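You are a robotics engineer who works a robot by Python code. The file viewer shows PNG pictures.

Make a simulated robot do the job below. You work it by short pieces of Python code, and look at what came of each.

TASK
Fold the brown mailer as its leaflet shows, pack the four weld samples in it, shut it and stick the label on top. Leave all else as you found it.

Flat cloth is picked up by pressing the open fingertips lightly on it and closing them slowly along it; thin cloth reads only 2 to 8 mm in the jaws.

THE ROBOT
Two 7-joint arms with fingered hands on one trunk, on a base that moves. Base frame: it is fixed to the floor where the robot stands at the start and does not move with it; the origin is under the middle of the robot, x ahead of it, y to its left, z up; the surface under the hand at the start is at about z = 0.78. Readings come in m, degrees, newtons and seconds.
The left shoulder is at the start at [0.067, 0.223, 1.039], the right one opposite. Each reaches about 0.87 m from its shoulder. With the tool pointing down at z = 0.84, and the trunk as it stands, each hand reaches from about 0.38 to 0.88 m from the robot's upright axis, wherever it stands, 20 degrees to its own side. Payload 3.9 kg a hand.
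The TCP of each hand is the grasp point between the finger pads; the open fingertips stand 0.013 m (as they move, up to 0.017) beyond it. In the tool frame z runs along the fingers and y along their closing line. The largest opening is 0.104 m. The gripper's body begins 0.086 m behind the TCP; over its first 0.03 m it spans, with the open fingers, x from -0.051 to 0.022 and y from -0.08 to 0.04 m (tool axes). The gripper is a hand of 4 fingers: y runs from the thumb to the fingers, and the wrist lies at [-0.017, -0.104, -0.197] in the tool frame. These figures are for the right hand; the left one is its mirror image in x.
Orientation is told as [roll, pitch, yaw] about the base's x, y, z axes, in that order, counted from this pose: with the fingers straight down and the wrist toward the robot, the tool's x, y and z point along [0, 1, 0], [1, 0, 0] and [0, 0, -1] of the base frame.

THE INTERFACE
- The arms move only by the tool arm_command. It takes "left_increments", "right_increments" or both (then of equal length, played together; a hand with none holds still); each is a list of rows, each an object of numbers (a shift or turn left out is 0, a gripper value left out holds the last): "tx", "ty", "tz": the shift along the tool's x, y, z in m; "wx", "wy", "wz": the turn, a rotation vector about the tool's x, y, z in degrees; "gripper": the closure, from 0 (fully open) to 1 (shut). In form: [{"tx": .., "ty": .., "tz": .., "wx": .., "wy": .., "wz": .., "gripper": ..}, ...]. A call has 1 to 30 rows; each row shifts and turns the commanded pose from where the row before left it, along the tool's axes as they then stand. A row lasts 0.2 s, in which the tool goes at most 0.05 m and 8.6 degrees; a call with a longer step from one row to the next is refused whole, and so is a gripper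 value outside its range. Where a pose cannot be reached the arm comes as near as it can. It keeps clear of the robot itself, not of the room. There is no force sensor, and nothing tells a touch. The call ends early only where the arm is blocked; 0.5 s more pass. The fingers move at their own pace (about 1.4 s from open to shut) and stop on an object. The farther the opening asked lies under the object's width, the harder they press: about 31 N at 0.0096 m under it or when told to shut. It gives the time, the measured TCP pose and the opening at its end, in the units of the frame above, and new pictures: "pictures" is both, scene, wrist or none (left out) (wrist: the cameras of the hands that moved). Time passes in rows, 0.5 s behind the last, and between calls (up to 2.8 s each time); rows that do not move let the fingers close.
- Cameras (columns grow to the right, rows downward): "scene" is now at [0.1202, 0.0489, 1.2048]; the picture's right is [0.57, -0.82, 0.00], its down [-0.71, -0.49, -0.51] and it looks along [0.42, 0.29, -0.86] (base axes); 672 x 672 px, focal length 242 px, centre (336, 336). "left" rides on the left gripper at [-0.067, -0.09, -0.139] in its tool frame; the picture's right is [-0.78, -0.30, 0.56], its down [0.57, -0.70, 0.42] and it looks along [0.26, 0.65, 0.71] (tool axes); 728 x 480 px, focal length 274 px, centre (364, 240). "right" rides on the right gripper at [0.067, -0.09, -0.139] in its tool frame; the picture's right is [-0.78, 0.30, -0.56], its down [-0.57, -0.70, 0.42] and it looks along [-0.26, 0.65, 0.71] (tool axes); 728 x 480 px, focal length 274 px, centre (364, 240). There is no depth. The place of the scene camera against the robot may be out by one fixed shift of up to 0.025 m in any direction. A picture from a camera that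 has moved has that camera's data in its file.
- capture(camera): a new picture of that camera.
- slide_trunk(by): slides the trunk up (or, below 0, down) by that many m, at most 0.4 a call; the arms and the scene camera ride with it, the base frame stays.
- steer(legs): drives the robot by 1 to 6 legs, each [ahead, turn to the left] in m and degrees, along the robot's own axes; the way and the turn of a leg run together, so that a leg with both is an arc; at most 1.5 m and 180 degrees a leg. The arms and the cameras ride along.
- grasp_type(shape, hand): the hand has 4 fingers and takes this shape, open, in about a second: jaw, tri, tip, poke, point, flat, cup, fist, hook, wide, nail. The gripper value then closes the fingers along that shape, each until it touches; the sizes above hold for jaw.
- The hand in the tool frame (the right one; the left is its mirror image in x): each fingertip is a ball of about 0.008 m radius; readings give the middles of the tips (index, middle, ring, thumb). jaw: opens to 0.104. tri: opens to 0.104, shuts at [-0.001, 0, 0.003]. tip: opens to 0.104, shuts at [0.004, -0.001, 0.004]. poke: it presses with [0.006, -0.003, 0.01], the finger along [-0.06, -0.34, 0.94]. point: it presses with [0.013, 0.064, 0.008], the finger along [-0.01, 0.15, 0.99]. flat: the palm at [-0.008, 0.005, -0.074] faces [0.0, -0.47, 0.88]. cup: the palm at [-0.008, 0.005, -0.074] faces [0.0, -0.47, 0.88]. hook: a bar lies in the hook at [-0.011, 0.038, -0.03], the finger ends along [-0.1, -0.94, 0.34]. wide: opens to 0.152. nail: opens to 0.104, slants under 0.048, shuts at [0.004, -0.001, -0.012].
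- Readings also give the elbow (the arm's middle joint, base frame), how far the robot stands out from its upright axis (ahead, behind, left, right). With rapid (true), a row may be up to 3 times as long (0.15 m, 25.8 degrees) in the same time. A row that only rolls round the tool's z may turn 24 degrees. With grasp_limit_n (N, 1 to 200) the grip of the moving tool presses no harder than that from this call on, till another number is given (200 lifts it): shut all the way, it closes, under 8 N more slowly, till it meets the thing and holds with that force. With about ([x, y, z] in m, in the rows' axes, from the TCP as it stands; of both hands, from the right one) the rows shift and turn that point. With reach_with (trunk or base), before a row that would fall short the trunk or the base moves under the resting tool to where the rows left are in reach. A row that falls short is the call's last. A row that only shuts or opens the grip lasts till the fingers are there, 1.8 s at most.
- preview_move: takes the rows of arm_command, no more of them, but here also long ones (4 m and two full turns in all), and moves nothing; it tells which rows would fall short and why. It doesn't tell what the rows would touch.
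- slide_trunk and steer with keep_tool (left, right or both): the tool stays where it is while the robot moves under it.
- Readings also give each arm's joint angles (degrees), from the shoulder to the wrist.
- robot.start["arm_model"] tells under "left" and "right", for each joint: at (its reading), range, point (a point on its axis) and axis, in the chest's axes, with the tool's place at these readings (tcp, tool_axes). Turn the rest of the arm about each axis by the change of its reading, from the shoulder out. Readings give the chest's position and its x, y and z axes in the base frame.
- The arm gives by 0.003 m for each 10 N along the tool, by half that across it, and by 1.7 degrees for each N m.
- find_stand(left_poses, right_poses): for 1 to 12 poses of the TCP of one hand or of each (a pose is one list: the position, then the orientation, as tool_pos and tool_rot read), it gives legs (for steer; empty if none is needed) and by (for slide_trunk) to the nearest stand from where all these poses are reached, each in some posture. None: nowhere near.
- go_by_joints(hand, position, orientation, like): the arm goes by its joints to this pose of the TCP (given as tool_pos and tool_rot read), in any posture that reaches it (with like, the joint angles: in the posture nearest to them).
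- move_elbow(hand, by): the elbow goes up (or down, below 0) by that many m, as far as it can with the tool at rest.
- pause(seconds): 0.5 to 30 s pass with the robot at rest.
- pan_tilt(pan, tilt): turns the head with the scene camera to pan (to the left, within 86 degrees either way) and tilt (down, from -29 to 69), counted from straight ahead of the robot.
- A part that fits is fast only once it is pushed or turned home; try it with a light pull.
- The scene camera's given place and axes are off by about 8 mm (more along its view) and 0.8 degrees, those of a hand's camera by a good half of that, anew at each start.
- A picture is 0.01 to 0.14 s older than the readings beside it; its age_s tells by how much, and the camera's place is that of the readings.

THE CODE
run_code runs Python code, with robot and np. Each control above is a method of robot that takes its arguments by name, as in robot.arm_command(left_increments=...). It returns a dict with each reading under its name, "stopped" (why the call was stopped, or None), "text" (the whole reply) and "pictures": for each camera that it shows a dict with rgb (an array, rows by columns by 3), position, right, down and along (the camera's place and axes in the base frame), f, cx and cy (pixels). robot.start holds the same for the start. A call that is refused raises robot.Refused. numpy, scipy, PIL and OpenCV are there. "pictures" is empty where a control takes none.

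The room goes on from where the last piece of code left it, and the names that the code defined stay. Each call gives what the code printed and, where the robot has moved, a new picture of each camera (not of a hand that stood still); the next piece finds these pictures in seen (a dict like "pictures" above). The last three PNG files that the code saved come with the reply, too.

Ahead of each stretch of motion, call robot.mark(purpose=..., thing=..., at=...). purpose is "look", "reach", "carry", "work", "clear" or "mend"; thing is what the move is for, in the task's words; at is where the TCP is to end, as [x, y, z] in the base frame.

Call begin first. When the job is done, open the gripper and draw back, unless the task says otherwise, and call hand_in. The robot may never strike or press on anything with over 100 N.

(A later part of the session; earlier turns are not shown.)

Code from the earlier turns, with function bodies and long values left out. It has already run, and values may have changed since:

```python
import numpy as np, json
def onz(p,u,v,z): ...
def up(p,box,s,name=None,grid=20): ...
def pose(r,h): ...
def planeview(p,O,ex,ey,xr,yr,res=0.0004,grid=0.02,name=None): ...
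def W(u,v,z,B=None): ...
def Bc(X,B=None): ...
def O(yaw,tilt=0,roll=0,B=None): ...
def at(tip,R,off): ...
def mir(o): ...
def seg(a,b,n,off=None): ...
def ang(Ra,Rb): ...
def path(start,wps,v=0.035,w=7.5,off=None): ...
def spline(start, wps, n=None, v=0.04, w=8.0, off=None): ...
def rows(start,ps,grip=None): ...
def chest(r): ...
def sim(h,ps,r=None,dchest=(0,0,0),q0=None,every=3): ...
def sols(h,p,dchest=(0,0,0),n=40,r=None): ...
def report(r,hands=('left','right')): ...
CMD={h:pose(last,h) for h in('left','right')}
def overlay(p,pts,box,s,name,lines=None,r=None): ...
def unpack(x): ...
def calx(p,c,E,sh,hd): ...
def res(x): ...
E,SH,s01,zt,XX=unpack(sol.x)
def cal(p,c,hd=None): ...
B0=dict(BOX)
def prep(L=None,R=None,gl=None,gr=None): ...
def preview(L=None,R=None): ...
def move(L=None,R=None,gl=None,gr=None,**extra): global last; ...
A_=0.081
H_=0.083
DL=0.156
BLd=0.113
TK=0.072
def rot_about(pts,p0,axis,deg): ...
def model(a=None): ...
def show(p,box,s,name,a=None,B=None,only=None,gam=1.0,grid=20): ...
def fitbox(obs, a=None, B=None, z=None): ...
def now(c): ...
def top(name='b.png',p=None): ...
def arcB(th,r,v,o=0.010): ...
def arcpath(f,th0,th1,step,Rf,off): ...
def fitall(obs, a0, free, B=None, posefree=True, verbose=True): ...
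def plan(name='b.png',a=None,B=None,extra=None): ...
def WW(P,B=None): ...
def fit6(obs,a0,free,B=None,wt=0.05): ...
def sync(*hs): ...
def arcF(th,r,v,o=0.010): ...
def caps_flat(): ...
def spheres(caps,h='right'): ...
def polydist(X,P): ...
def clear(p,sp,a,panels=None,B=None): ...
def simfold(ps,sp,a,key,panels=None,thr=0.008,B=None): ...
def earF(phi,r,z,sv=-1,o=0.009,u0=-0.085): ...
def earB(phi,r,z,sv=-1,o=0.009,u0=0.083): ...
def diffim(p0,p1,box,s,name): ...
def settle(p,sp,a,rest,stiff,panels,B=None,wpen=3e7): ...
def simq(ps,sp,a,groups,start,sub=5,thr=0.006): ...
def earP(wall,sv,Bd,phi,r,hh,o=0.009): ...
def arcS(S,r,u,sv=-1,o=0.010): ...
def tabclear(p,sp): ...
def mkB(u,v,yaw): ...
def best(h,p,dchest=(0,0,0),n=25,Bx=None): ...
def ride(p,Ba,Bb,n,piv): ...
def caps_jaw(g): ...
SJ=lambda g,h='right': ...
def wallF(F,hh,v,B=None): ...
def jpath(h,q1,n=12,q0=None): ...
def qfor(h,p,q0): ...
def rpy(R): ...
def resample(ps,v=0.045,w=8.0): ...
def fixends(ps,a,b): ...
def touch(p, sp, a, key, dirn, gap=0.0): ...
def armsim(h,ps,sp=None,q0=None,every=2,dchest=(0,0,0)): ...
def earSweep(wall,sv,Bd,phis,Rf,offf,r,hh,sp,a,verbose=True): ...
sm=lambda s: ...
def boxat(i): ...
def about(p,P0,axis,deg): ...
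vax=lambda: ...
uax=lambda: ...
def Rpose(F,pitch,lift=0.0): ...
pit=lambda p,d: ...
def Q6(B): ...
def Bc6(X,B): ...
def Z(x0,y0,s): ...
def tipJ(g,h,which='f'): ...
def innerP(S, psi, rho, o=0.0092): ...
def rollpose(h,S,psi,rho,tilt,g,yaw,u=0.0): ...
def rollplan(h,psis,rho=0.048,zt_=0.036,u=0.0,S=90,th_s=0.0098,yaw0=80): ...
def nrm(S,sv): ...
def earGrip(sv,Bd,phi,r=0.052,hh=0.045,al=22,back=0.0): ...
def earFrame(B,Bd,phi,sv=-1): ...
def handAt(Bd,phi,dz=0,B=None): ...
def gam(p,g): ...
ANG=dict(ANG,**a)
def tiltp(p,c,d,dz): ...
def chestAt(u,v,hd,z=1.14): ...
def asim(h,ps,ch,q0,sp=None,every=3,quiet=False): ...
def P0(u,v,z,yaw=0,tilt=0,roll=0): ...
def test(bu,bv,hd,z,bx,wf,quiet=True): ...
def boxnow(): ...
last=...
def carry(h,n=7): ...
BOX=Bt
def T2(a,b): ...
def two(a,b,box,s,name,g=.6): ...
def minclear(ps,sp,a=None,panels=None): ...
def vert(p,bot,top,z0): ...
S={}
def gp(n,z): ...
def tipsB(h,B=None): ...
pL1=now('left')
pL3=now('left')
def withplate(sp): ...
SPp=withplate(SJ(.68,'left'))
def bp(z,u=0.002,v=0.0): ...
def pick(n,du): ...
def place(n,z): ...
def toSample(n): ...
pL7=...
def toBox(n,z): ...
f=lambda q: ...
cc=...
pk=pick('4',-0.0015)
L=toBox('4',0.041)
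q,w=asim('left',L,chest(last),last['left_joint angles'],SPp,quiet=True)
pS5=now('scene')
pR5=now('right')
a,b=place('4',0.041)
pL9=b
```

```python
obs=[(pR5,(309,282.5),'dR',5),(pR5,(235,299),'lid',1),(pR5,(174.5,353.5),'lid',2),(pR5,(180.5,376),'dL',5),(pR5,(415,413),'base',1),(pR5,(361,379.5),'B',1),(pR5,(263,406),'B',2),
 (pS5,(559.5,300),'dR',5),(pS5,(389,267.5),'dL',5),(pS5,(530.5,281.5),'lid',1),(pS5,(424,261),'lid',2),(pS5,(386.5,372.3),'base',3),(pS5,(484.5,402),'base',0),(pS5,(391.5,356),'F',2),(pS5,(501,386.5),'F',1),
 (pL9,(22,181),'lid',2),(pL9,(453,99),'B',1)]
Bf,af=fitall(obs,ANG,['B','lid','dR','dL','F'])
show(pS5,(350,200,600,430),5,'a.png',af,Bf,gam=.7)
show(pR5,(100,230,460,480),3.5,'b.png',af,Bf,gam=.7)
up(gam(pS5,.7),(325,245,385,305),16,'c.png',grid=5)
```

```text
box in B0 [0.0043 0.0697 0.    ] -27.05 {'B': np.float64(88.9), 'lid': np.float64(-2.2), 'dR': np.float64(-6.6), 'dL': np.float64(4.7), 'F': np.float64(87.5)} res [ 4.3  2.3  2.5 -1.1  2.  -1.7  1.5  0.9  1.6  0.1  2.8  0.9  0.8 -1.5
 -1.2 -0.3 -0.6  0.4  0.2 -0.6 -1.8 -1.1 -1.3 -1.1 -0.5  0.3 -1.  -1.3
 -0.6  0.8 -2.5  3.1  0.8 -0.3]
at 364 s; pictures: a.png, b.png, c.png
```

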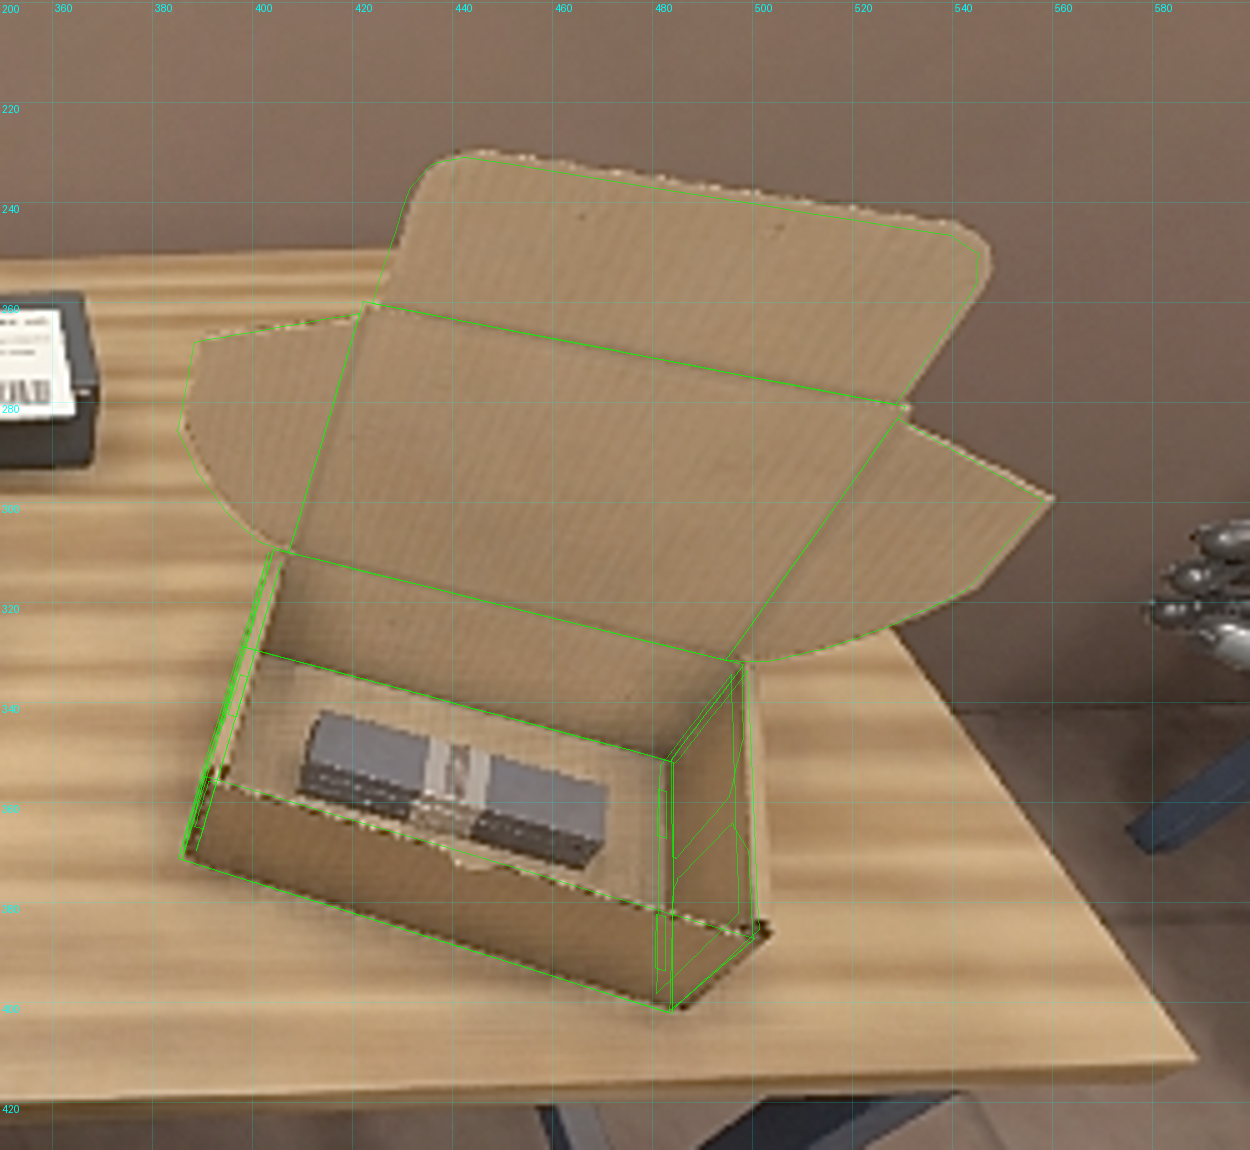

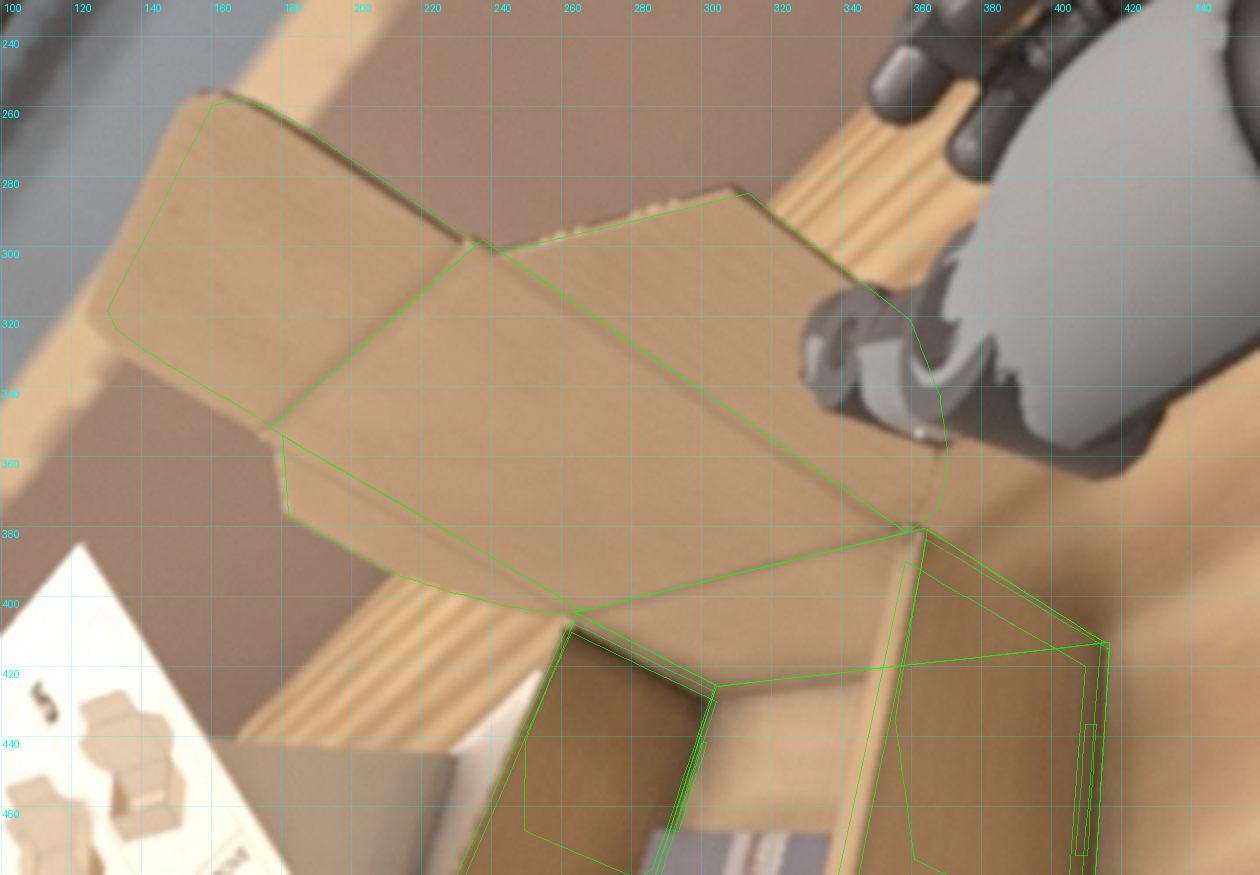

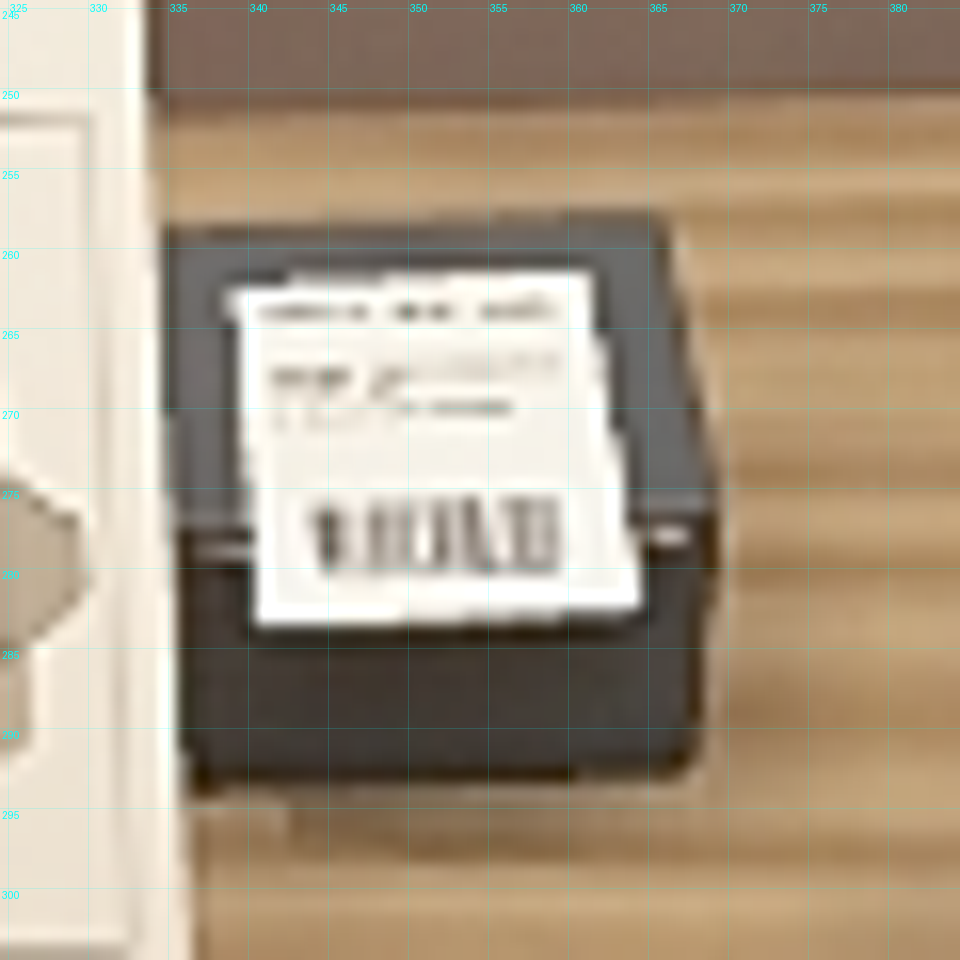

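```python
BOX=Bf; ANG.update(af); ANG['F']=87; ANG['tuck']=0
HG=np.array([A_+H_*np.cos(np.radians(ANG['B'])),0,H_]); print(HG,DL,TK,BLd)
def el(ps): ps=np.radians(ps); return np.array([-np.sin(ps),0,np.cos(ps)])
def en(ps): ps=np.radians(ps); return np.array([-np.cos(ps),0,-np.sin(ps)])
def FP(sv,l,s,ph,ps,out=0):
    c,sn=np.cos(np.radians(ph)),np.sin(np.radians(ph)); ev=np.array([0,sv,0.])
    return W(*(HG+l*el(ps)+BLd*ev+s*(c*ev+sn*en(ps))+out*(sn*ev-c*en(ps))))
def TP(v,d,th,ps,out=0):
    c,sn=np.cos(np.radians(th)),np.sin(np.radians(th))
    return W(*(HG+DL*el(ps)+[0,v,0]+d*(c*el(ps)+sn*en(ps))+out*(sn*el(ps)-c*en(ps))))
def LP(v,l,ps,out=0): return W(*(HG+l*el(ps)+[0,v,0]-out*en(ps)))
def AA(ps,dL=None,dR=None,th=0):
    a=dict(ANG); a['lid']=90+ps-ANG['B']; a['tuck']=th
    if dL is not None: a['dL']=dL
    if dR is not None: a['dR']=dR
    return a
PS0=ANG['B']+ANG['lid']-90
OFFP=np.array([0,0,0.003])
def Rp(ph,ps,s=0.048,l=0.110): return at(FP(-1,l,s,ph,ps,0.001),O(-np.interp(ph,[-7,30,95],[3,34,76]),0,np.interp(ps,[-4,42],[86,80])),OFFP)
GL=0.45; IXL=np.array([-.0098,.0366,.0035])
def Lp(ph,ps,out=0.010,l=0.105,s=0.05,dz=0): return at(FP(1,l,s,ph,ps,out)+[0,0,dz],O(0,0,-22),IXL)
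spL=SJ(GL,'left'); spR=SJ(.98,'right')
def cl(p,sp,a,skip=()):
    d=clear(p,sp,a); ks=sorted([k for k in d if k not in skip],key=lambda k:d[k][0])[:3]; return [(k,int(round(d[k][0]*1000)),str(d[k][1])) for k in ks]
for ph,ps in [(-6,PS0),(30,PS0),(60,0),(95,2),(95,15),(94,30),(93,42)]:
    print('R',ph,ps,np.round(Bc(Rp(ph,ps)[0]),3),cl(Rp(ph,ps),spR,AA(ps,dR=ph)))
for ph,ps in [(5,2),(30,2),(60,2),(97,2),(97,15),(96,30),(94,42)]:
    print('L',ph,ps,np.round(Bc(Lp(ph,ps)[0]),3),cl(Lp(ph,ps),spL,AA(ps,dL=ph,dR=93)))
Rf=[Rp(ph,PS0+(2-PS0)*(ph+6)/101) for ph in np.linspace(-6,95,14)]+[Rp(94,ps) for ps in np.linspace(5,42,8)]
armsim('right',Rf,every=3)
Lf=[Lp(ph,2) for ph in np.linspace(5,97,8)]+[Lp(96,ps) for ps in np.linspace(5,42,5)]
armsim('left',Lf,spL,every=3)
```

```text
[0.08260336 0.         0.083     ] 0.156 0.072 0.113
R -6 -3.3034497178261972 [ 0.095 -0.164  0.193] [('dR', 0, 'th'), ('lid', 38, 'th'), ('tuck', 56, 'idx')]
R 30 -3.3034497178261972 [ 0.064 -0.158  0.194] [('dR', 0, 'th'), ('lid', 39, 'th'), ('tuck', 56, 'idx')]
R 60 0 [ 0.039 -0.14   0.193] [('dR', 0, 'th'), ('lid', 37, 'idx'), ('tuck', 54, 'idx')]
R 95 2 [ 0.028 -0.111  0.192] [('dR', -1, 'th'), ('lid', 35, 'idx'), ('tuck', 51, 'idx')]
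R 95 15 [ 0.005 -0.111  0.177] [('dR', -1, 'th'), ('lid', 34, 'idx'), ('tuck', 50, 'idx')]
R 94 30 [-0.017 -0.111  0.155] [('dR', 0, 'th'), ('lid', 32, 'idx'), ('SR', 33, 'ring')]
R 93 42 [-0.03  -0.112  0.133] [('dR', 0, 'th'), ('SR', 12, 'ring'), ('IR', 13, 'ring')]
L 5 2 [0.048 0.174 0.188] [('dL', 0, 'idx'), ('lid', 42, 'idx'), ('tuck', 61, 'idx1')]
L 30 2 [0.026 0.172 0.187] [('dL', 1, 'idx'), ('lid', 42, 'idx'), ('tuck', 57, 'idx2')]
L 60 2 [0.004 0.157 0.186] [('dL', 1, 'idx'), ('lid', 40, 'idx'), ('tuck', 49, 'idx2')]
L 97 2 [-0.008  0.127  0.186] [('dL', 1, 'idx'), ('lid', 32, 'idx2'), ('tuck', 37, 'idx2')]
L 97 15 [-0.03   0.127  0.171] [('dL', 1, 'idx'), ('lid', 26, 'idx2'), ('tuck', 33, 'idx2')]
L 96 30 [-0.05   0.128  0.148] [('dL', 1, 'idx'), ('lid', 20, 'idx2'), ('tuck', 29, 'idx1')]
L 94 42 [-0.062  0.13   0.127] [('dL', 1, 'idx'), ('lid', 18, 'idx2'), ('tuck', 25, 'idx1')]
right 0 [24, 31, 8, 77, 103, -57, 18] err 0.0 margin 54 wrist [-0.18 -0.23  0.19] leaf 577
right 3 [8, 25, 4, 103, 74, -34, 43] err 0.0 margin 41 wrist [-0.22 -0.15  0.19] leaf 543
right 6 [1, -1, 6, 113, 31, -32, 58] err 0.0 margin 22 wrist [-0.24 -0.07  0.19] leaf 483
right 9 [-3, -23, 3, 115, -2, -24, 66] err 0.0 margin 0 wrist [-0.23  0.01  0.19] leaf 423
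right 12 [-7, -23, -3, 103, -80, -18, 143] err 0.0 margin 0 wrist [-0.2   0.08  0.19] leaf 359
right 15 [-11, -21, -8, 103, -89, -25, 154] err 0.0 margin 2 wrist [-0.21  0.11  0.19] leaf 342
right 18 [-17, -20, -10, 105, -91, -25, 156] err 0.0 margin 3 wrist [-0.23  0.12  0.17] leaf 347
right 21 [-21, -18, -12, 105, -94, -25, 160] err 0.0 margin 5 wrist [-0.24  0.13  0.15] leaf 347
left 0 [38, 38, -30, 105, 42, -73, 54] err 0.0 margin 39 wrist [0.07 0.33 0.36] leaf 70
left 3 [34, 39, -30, 113, 40, -75, 57] err 0.0 margin 31 wrist [0.04 0.34 0.36] leaf 79
left 6 [33, 37, -33, 116, 36, -77, 61] err 0.0 margin 28 wrist [0.01 0.32 0.36] leaf 107
left 9 [30, 37, -35, 120, 32, -77, 64] err 0.0 margin 24 wrist [-0.02  0.32  0.35] leaf 117
left 12 [22, 38, -38, 124, 26, -73, 65] err 0.0 margin 20 wrist [-0.05  0.34  0.3 ] leaf 111
at 364 s; pictures: none, as the robot has not moved
```

```python
def Rp(ph,ps,s=0.050,l=0.108):
    roll=np.interp(ph,[-7,50,95],[76,60,58])+np.interp(ps,[2,42],[0,22])
    return at(FP(-1,l,s,ph,ps,0.001),O(-np.interp(ph,[-7,30,95],[3,33,74]),0,roll),OFFP)
for ph,ps in [(-6,PS0),(30,PS0),(60,0),(95,2),(95,15),(94,30),(93,42)]:
    print('R',ph,ps,np.round(Bc(Rp(ph,ps)[0]),3),cl(Rp(ph,ps),spR,AA(ps,dR=ph)))
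Rf=[Rp(ph,PS0+(2-PS0)*(ph+6)/101) for ph in np.linspace(-6,95,14)]+[Rp(94,ps) for ps in np.linspace(5,42,8)]
armsim('right',Rf,every=2)
for th in (40,50,60,70,80): print(th,cl(Rp(93,42),spR,AA(42,dR=93,th=th),skip=('dR',)))
pre=Rp(-6,PS0); Rin=spline(CMD['right'],[(pre[0]-0.045*pre[1][:,2],pre[1]),pre],v=0.025)
print([cl(p,SJ(.68,'right'),ANG)[0] for p in Rin])
preview(None,Rin+Rf[1:])
c=CMD['left']; a0=Lp(5,PS0,out=0.024)
Lin=spline(c,[(W(-0.012,0.02,0.14),O(0,2,-2)),(W(0.01,0.125,0.225),O(0,0,-14)),Lp(5,PS0,out=0.024,dz=0.06),a0],v=0.04)
print([cl(p,spL,ANG)[0] for p in Lin]); armsim('left',Lin,spL,every=3)
```

```text
R -6 -3.3034497178261972 [ 0.095 -0.166  0.191] [('dR', 0, 'th'), ('lid', 40, 'th'), ('tuck', 58, 'idx')]
R 30 -3.3034497178261972 [ 0.063 -0.159  0.193] [('dR', 0, 'th'), ('lid', 39, 'idx'), ('tuck', 57, 'idx')]
R 60 0 [ 0.038 -0.14   0.193] [('dR', 0, 'th'), ('lid', 36, 'idx'), ('tuck', 55, 'idx')]
R 95 2 [ 0.027 -0.11   0.191] [('dR', -1, 'idx'), ('lid', 34, 'idx'), ('tuck', 52, 'idx')]
R 95 15 [ 0.004 -0.11   0.176] [('dR', -1, 'idx'), ('lid', 34, 'idx'), ('tuck', 52, 'idx')]
R 94 30 [-0.017 -0.111  0.152] [('dR', -1, 'idx'), ('SR', 32, 'ring'), ('IR', 32, 'ring')]
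R 93 42 [-0.03  -0.112  0.13 ] [('dR', -1, 'th'), ('SR', 9, 'ring'), ('IR', 10, 'ring')]
right 0 [24, 35, 4, 81, 95, -56, 22] err 0.0 margin 58 wrist [-0.18 -0.23  0.22] leaf 589
right 2 [13, 34, 2, 100, 72, -44, 44] err 0.0 margin 44 wrist [-0.21 -0.18  0.24] leaf 570
right 4 [8, 24, 1, 111, 39, -46, 64] err 0.0 margin 33 wrist [-0.23 -0.12  0.25] leaf 536
right 6 [6, 14, -2, 116, 14, -52, 75] err 0.0 margin 28 wrist [-0.23 -0.07  0.27] leaf 501
right 8 [5, 5, -6, 118, -7, -57, 83] err 0.0 margin 26 wrist [-0.22 -0.02  0.28] leaf 464
right 10 [4, -2, -10, 117, -26, -59, 93] err 0.0 margin 21 wrist [-0.21  0.03  0.28] leaf 425
right 12 [4, -8, -14, 112, -43, -62, 104] err 0.0 margin 15 wrist [-0.19  0.08  0.28] leaf 383
right 14 [3, -10, -16, 111, -50, -63, 111] err 0.0 margin 13 wrist [-0.18  0.1   0.27] leaf 365
right 16 [-5, -8, -19, 112, -55, -54, 120] err 0.0 margin 15 wrist [-0.21  0.11  0.24] leaf 366
right 18 [-11, -6, -20, 111, -63, -46, 133] err 0.0 margin 17 wrist [-0.23  0.11  0.21] leaf 363
right 20 [-15, -3, -20, 108, -74, -39, 151] err 0.0 margin 20 wrist [-0.24  0.12  0.17] leaf 357
right 21 [-16, 0, -20, 106, -80, -38, 162] err 0.0 margin 10 wrist [-0.25  0.12  0.15] leaf 352
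40 [('SR', 9, 'ring'), ('IR', 10, 'ring'), ('eFR', 11, 'ring')]
50 [('SR', 9, 'ring'), ('IR', 10, 'ring'), ('eFR', 11, 'ring')]
60 [('SR', 9, 'ring'), ('IR', 10, 'ring'), ('eFR', 11, 'ring')]
70 [('SR', 9, 'ring'), ('IR', 10, 'ring'), ('eFR', 11, 'ring')]
80 [('tuck', 3, 'th2'), ('SR', 9, 'ring'), ('IR', 10, 'ring')]
[('dR', 36, 'idx'), ('dR', 19, 'idx'), ('dR', 13, 'idx'), ('dR', 15, 'idx')]
rows 25 right hand would fall short: row 17 (row 17: the arm would meet the other arm; short by 0.004 m and 2.0 degrees; another posture of the arm reaches the last pose; with reach_with the robot looks for a place from which the rows are in reach)
right fingertips at the last pose, as now bent (base frame): [[0.286, 0.135, 0.919], [0.283, 0.136, 0.899], [0.276, 0.134, 0.879], [0.278, 0.184, 0.91]]
[('lid', 38, 'idx2'), ('lid', 44, 'ring2'), ('lid', 44, 'ring2'), ('dL', 38, 'ring2'), ('dL', 28, 'ring'), ('dL', 16, 'mid'), ('dL', 17, 'idx'), ('dL', 16, 'idx'), ('dL', 14, 'idx')]
left 0 [51, 19, -60, 95, 17, -87, 72] err 0.0 margin 28 wrist [-0.09  0.15  0.31] leaf 203
left 3 [47, 30, -44, 111, 28, -89, 65] err 0.0 margin 26 wrist [-0.04  0.24  0.39] leaf 178
left 6 [46, 36, -29, 103, 43, -80, 53] err 0.0 margin 35 wrist [0.08 0.31 0.42] leaf 93
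left 8 [41, 35, -30, 99, 42, -72, 50] err 0.0 margin 43 wrist [0.1  0.32 0.36] leaf 67
at 364 s; pictures: scene
```

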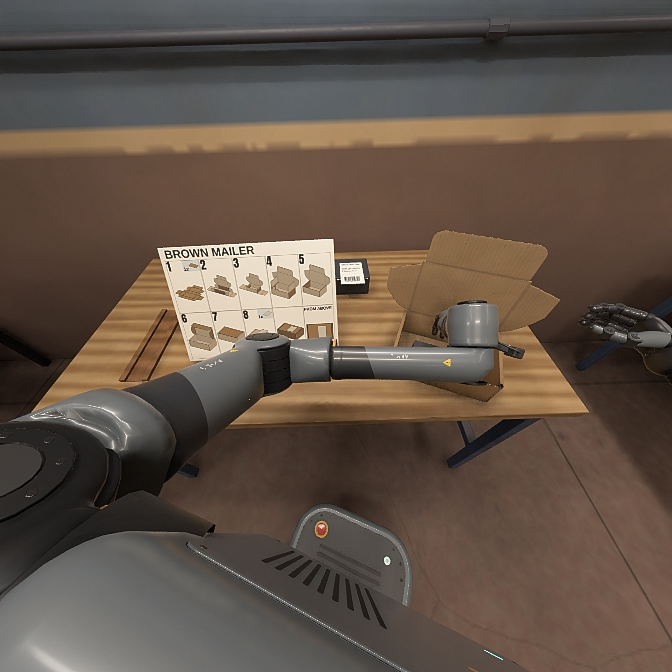

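```python
def Rp(ph,ps,s=0.050,l=0.109):
    roll=np.interp(ph,[-7,50,95],[76,60,58])+np.interp(ps,[2,42],[0,16])
    return at(FP(-1,l,s,ph,ps,0.001),O(-np.interp(ph,[-7,30,95],[3,33,74]),0,roll),OFFP)
pre=Rp(-6,PS0); Rin=spline(CMD['right'],[(pre[0]-0.045*pre[1][:,2],pre[1]),pre],n=8,v=0.025)
robot.mark(purpose="reach",thing="brown mailer's dust flaps",at=[float(x) for x in pre[0]])
move(Lin,Rin,gl=GL,gr=[.68]*6+[.74],grasp_limit_n=9)
pa,pb,pc=now('right'),now('left'),now('scene')
show(pa,(150,150,500,450),3.3,'a.png',ANG,BOX,only=('dR','lid','tuck'),gam=.7); show(pb,(150,100,600,450),2.6,'b.png',ANG,BOX,only=('dL','lid','tuck'),gam=.7)
```

```text
t 366.2 stopped None
  >> left joints allow a turn about the tool's z of: [110.0, -120.0]
  >> right joints allow a turn about the tool's z of: [110.0, -50.0]
left err mm [-1.4 -0.4 -1.7] deg 0.4 w 0.0559 q [ 41.  35. -30.  99.  42. -72.  51.]
   tips(box mm) [[106, 164, 184], [106, 184, 177], [107, 205, 170], [33, 174, 182]] tool [[-10.1, 36.1, 4.1], [10.8, 35.8, 3.9], [33.2, 37.3, 2.2], [-0.3, -37.5, 2.9]]
right err mm [-0.7 -0.3 -0.1] deg 0.3 w 0.0265 q [ 24.  35.   4.  81.  95. -55.  22.]
   tips(box mm) [[115, -162, 200], [116, -166, 180], [116, -174, 162], [73, -162, 191]] tool [[9.0, 20.9, 3.1], [-11.0, 21.7, 4.5], [-30.7, 22.4, 0.9], [-0.6, -21.4, 2.5]]
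at 366 s; pictures: scene, right, left, a.png, b.png
```

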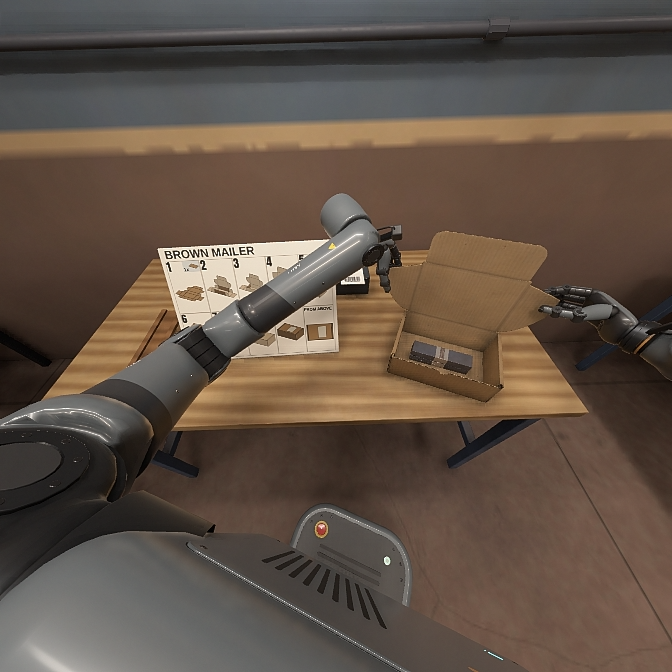

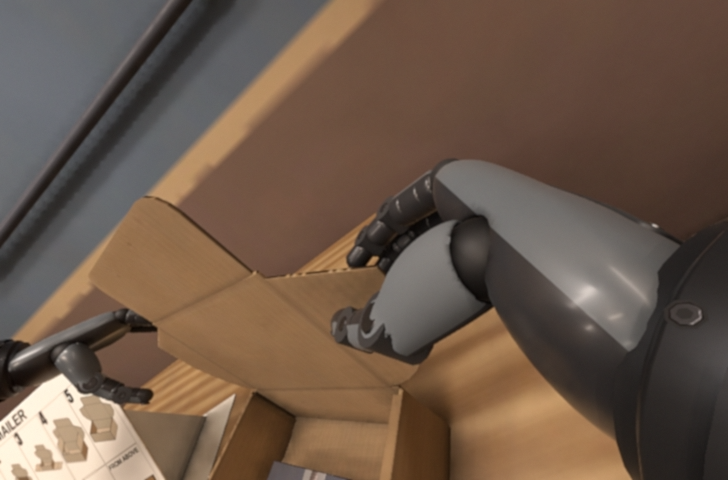

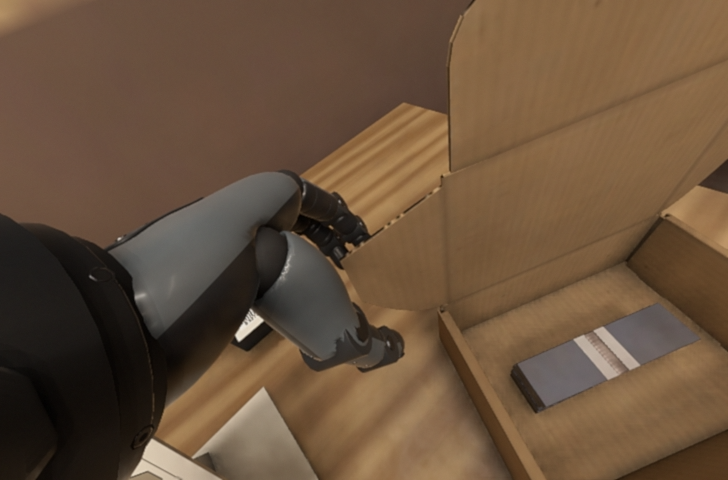

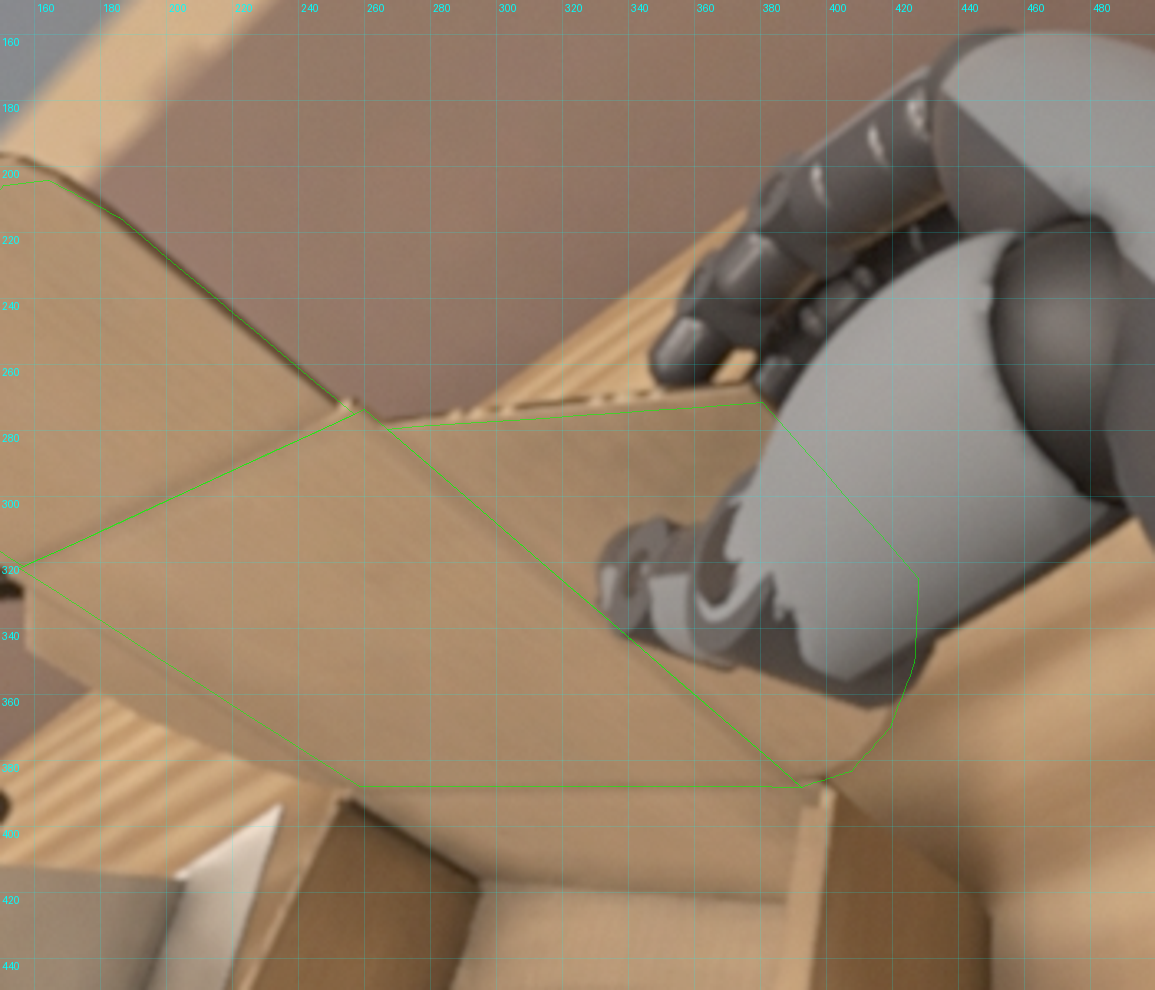

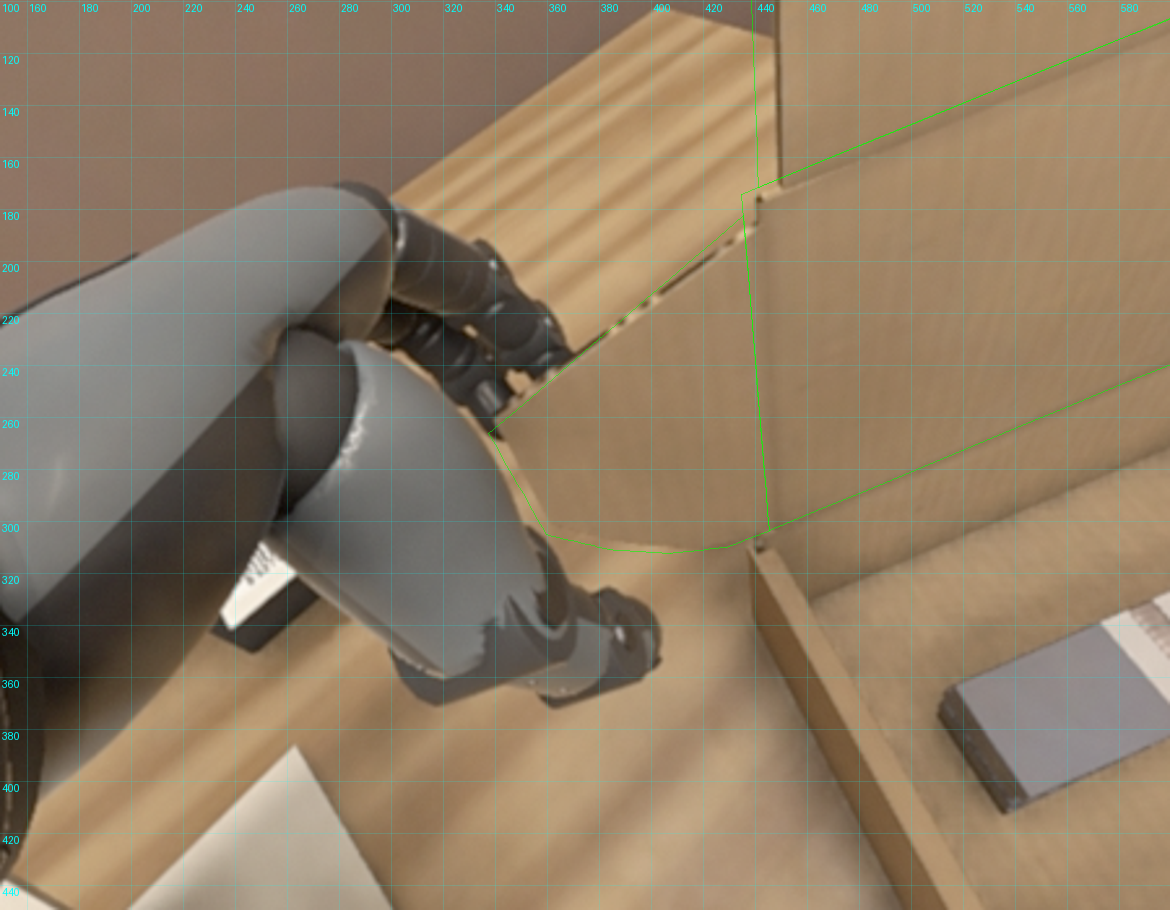

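```python
BLd_=BLd
robot.mark(purpose="work",thing="brown mailer's right dust flap",at=[float(x) for x in Rp(50,0)[0]])
c=CMD['right']
move(None,[c],gr=1.0,grasp_limit_n=9)
print(last['right_gripper_width'])
psf=lambda ph:PS0+(2-PS0)*(ph+6)/101
R=[Rp(ph,psf(ph)) for ph in np.linspace(-1,50,9)]
move(None,R)
pa,pc=now('right'),now('scene'); a=AA(psf(50),dR=50)
show(pa,(130,130,520,470),3,'a.png',a,BOX,only=('dR','lid','tuck'),gam=.7); show(pc,(350,190,620,420),4.5,'b.png',a,BOX,only=('dR','dL','lid','tuck','F'),gam=.7)
```

```text
t 367.7 stopped None
  >> right joints allow a turn about the tool's z of: [110.0, -50.0]
left err mm [-1.5 -0.3 -1.4] deg 0.3 w 0.0559 q [ 41.  35. -30.  99.  42. -72.  51.]
   tips(box mm) [[106, 164, 185], [106, 184, 177], [107, 205, 170], [33, 174, 182]] tool [[-10.1, 36.1, 4.1], [10.8, 35.8, 3.9], [33.2, 37.3, 2.2], [-0.3, -37.5, 2.9]]
right err mm [-0.7  0.2 -0.5] deg 0.3 w 0.0 q [ 24.  35.   4.  81.  96. -56.  22.]
   tips(box mm) [[101, -161, 198], [101, -166, 181], [100, -174, 162], [85, -162, 191]] tool [[6.9, 6.4, 2.9], [-10.8, 7.2, 2.6], [-30.6, 6.4, -0.5], [-0.3, -9.2, 3.3]]
0.0
t 370.0 stopped None
  >> right joints allow a turn about the tool's z of: [100.0, -360.0]
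left err mm [-1.6 -0.7 -1.3] deg 0.3 w 0.0559 q [ 41.  35. -30.  99.  42. -72.  51.]
   tips(box mm) [[106, 164, 185], [106, 183, 177], [107, 205, 171], [33, 173, 182]] tool [[-10.1, 36.1, 4.1], [10.8, 35.8, 3.9], [33.2, 37.3, 2.2], [-0.3, -37.5, 2.9]]
right err mm [-0.8 -2.1 -0. ] deg 0.3 w 0.0 q [  5.  15.  -7. 118.   1. -54.  86.]
   tips(box mm) [[52, -150, 198], [46, -156, 183], [36, -165, 167], [39, -141, 192]] tool [[6.9, 6.4, 2.9], [-10.8, 6.7, 3.7], [-30.6, 6.4, -0.5], [-0.3, -9.2, 3.3]]
at 370 s; pictures: scene, right, a.png, b.png
```

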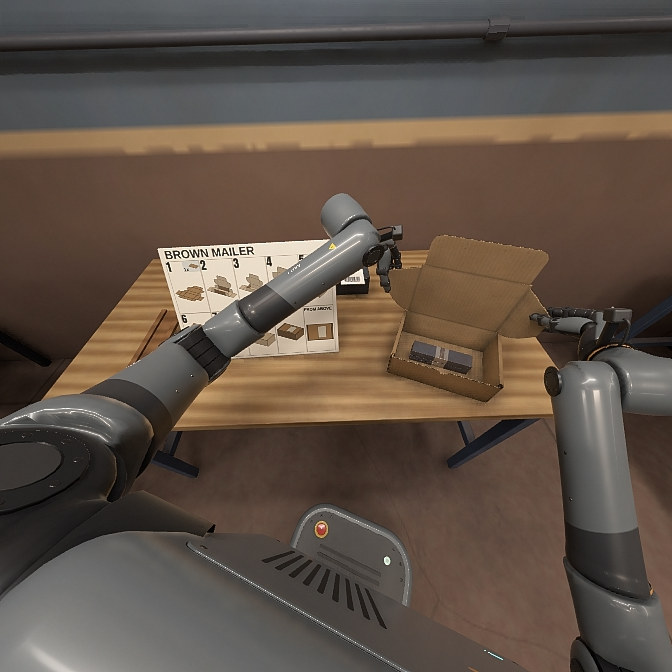

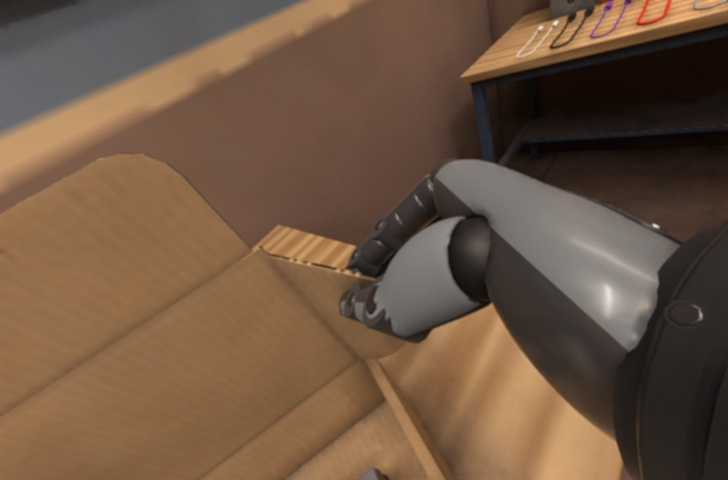

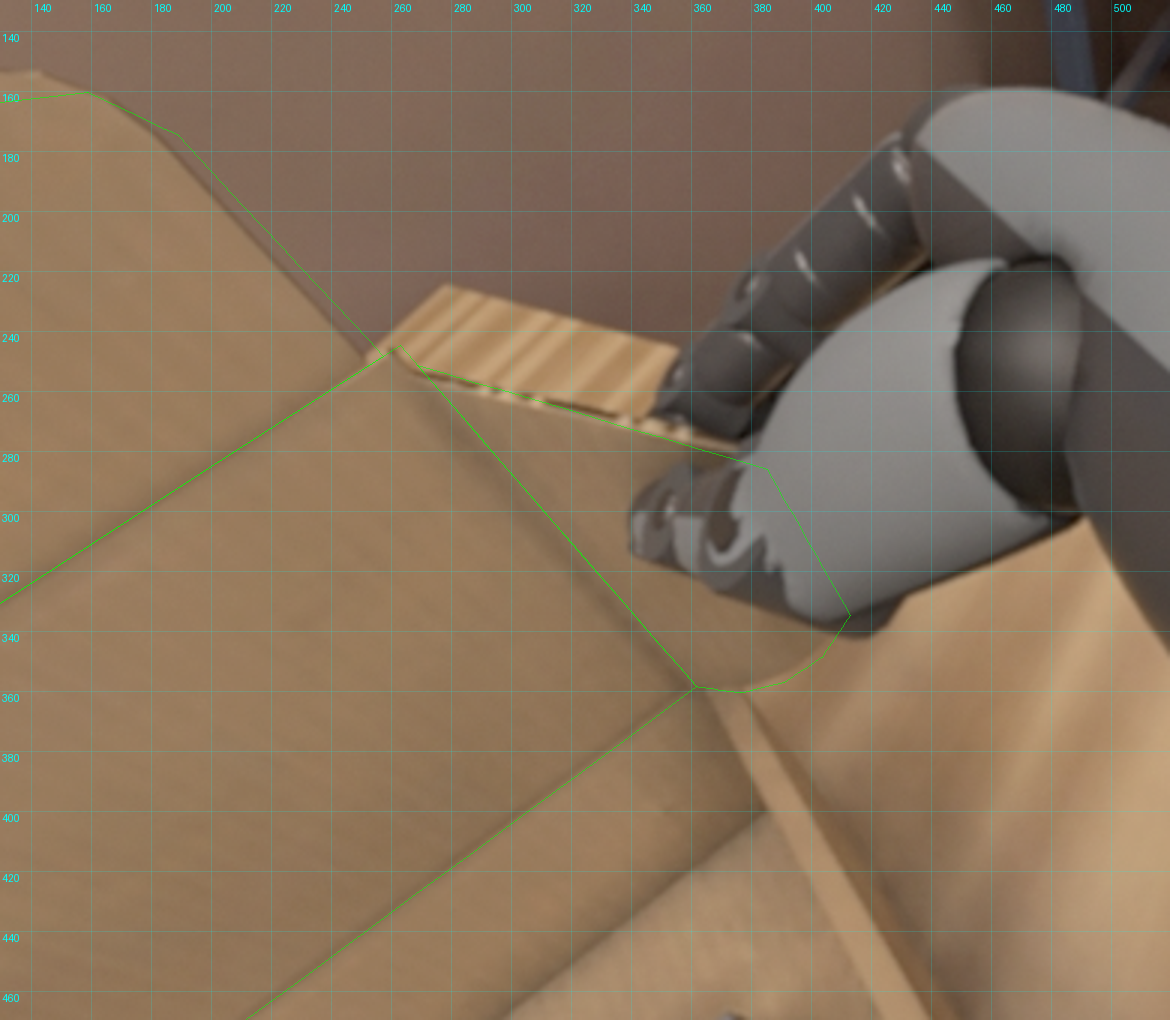

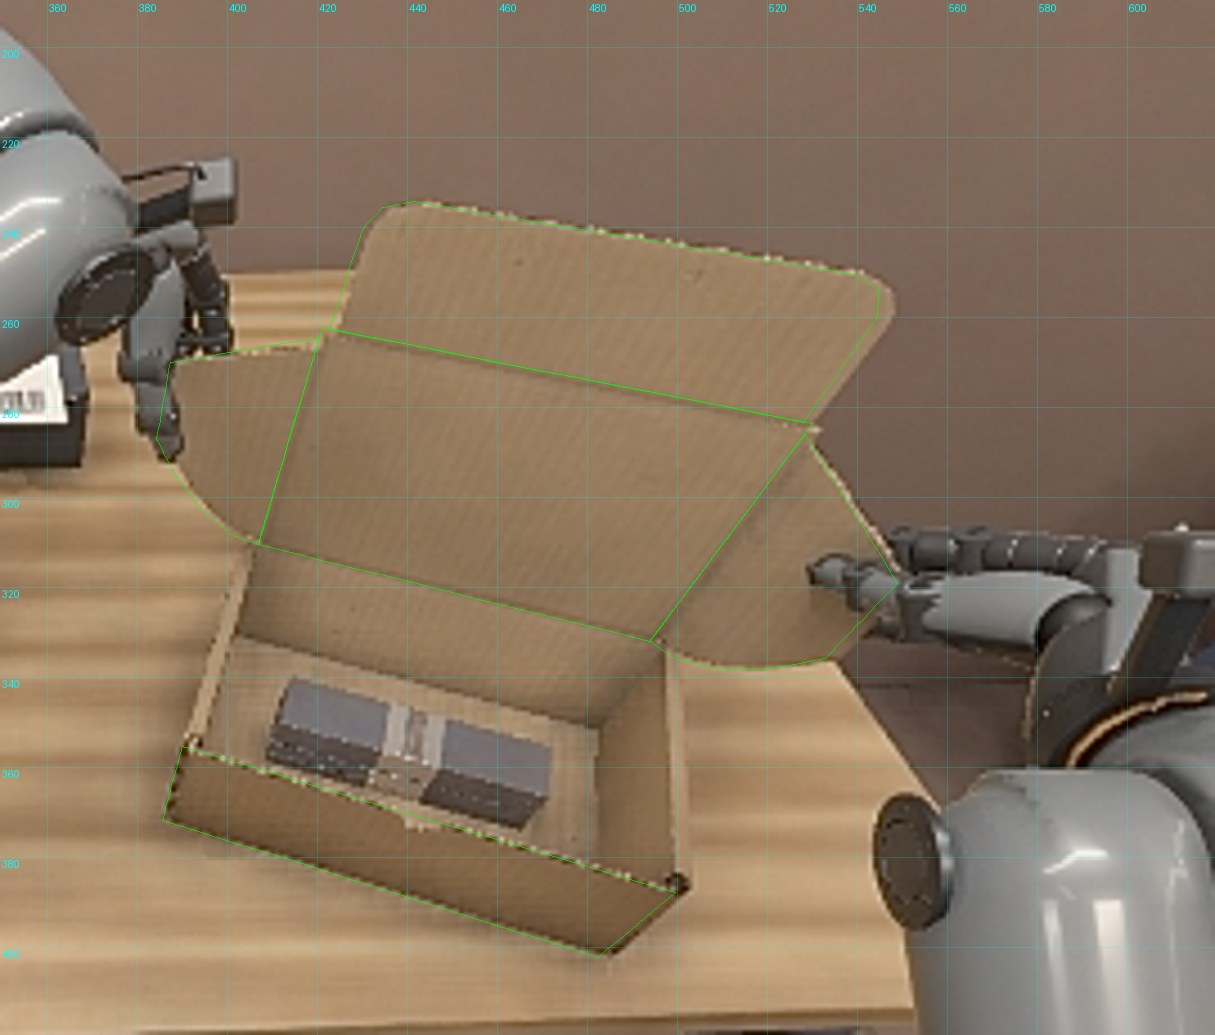

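```python
R=[Rp(ph,0.5) for ph in np.linspace(56,98,9)]
L=[Lp(5,0,out=0.014)]+[Lp(ph,0.5) for ph in np.linspace(14,100,11)]
preview(L,R)
robot.mark(purpose="work",thing="brown mailer's dust flaps",at=[float(x) for x in R[-1][0]])
move(L,R)
pa,pb,pc=now('right'),now('left'),now('scene'); a=AA(0.5,dR=98,dL=100)
show(pa,(100,80,520,470),2.8,'a.png',a,BOX,only=('dR','lid','tuck','IR'),gam=.7); show(pb,(250,60,650,440),2.8,'b.png',a,BOX,only=('dL','lid','tuck','IL'),gam=.7); show(pc,(350,190,620,420),4.5,'c.png',a,BOX,only=('dR','dL','lid','tuck','F'),gam=.7)
```

```text
rows 12 every row is in reach
left fingertips at the last pose, as now bent (base frame): [[0.375, 0.37, 0.968], [0.378, 0.389, 0.96], [0.383, 0.41, 0.954], [0.305, 0.393, 0.965]]
right fingertips at the last pose, as now bent (base frame): [[0.345, 0.147, 0.977], [0.335, 0.145, 0.962], [0.322, 0.144, 0.948], [0.339, 0.162, 0.972]]
t 372.8 stopped None
  >> left joints allow a turn about the tool's z of: [220.0, -110.0]
  >> right joints allow a turn about the tool's z of: [40.0, -130.0]
left err mm [-1.9  0.1 -0.6] deg 0.2 w 0.0552 q [ 34.  35. -33. 116.  34. -78.  62.]
   tips(box mm) [[27, 114, 187], [28, 133, 179], [29, 155, 172], [-46, 123, 184]] tool [[-9.9, 34.5, 3.8], [10.8, 35.8, 3.9], [33.2, 37.3, 2.2], [-0.3, -38.4, 3.0]]
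right err mm [-0.2 -2.7  0.2] deg 0.6 w 0.0 q [ 10.  10. -25. 111. -39. -77. 124.]
   tips(box mm) [[39, -117, 197], [27, -118, 183], [15, -119, 168], [29, -101, 192]] tool [[7.6, 8.6, 4.4], [-10.5, 6.4, 1.8], [-29.6, 4.7, -0.3], [0.3, -9.4, 3.1]]
at 373 s; pictures: scene, right, left, a.png, b.png, c.png
```

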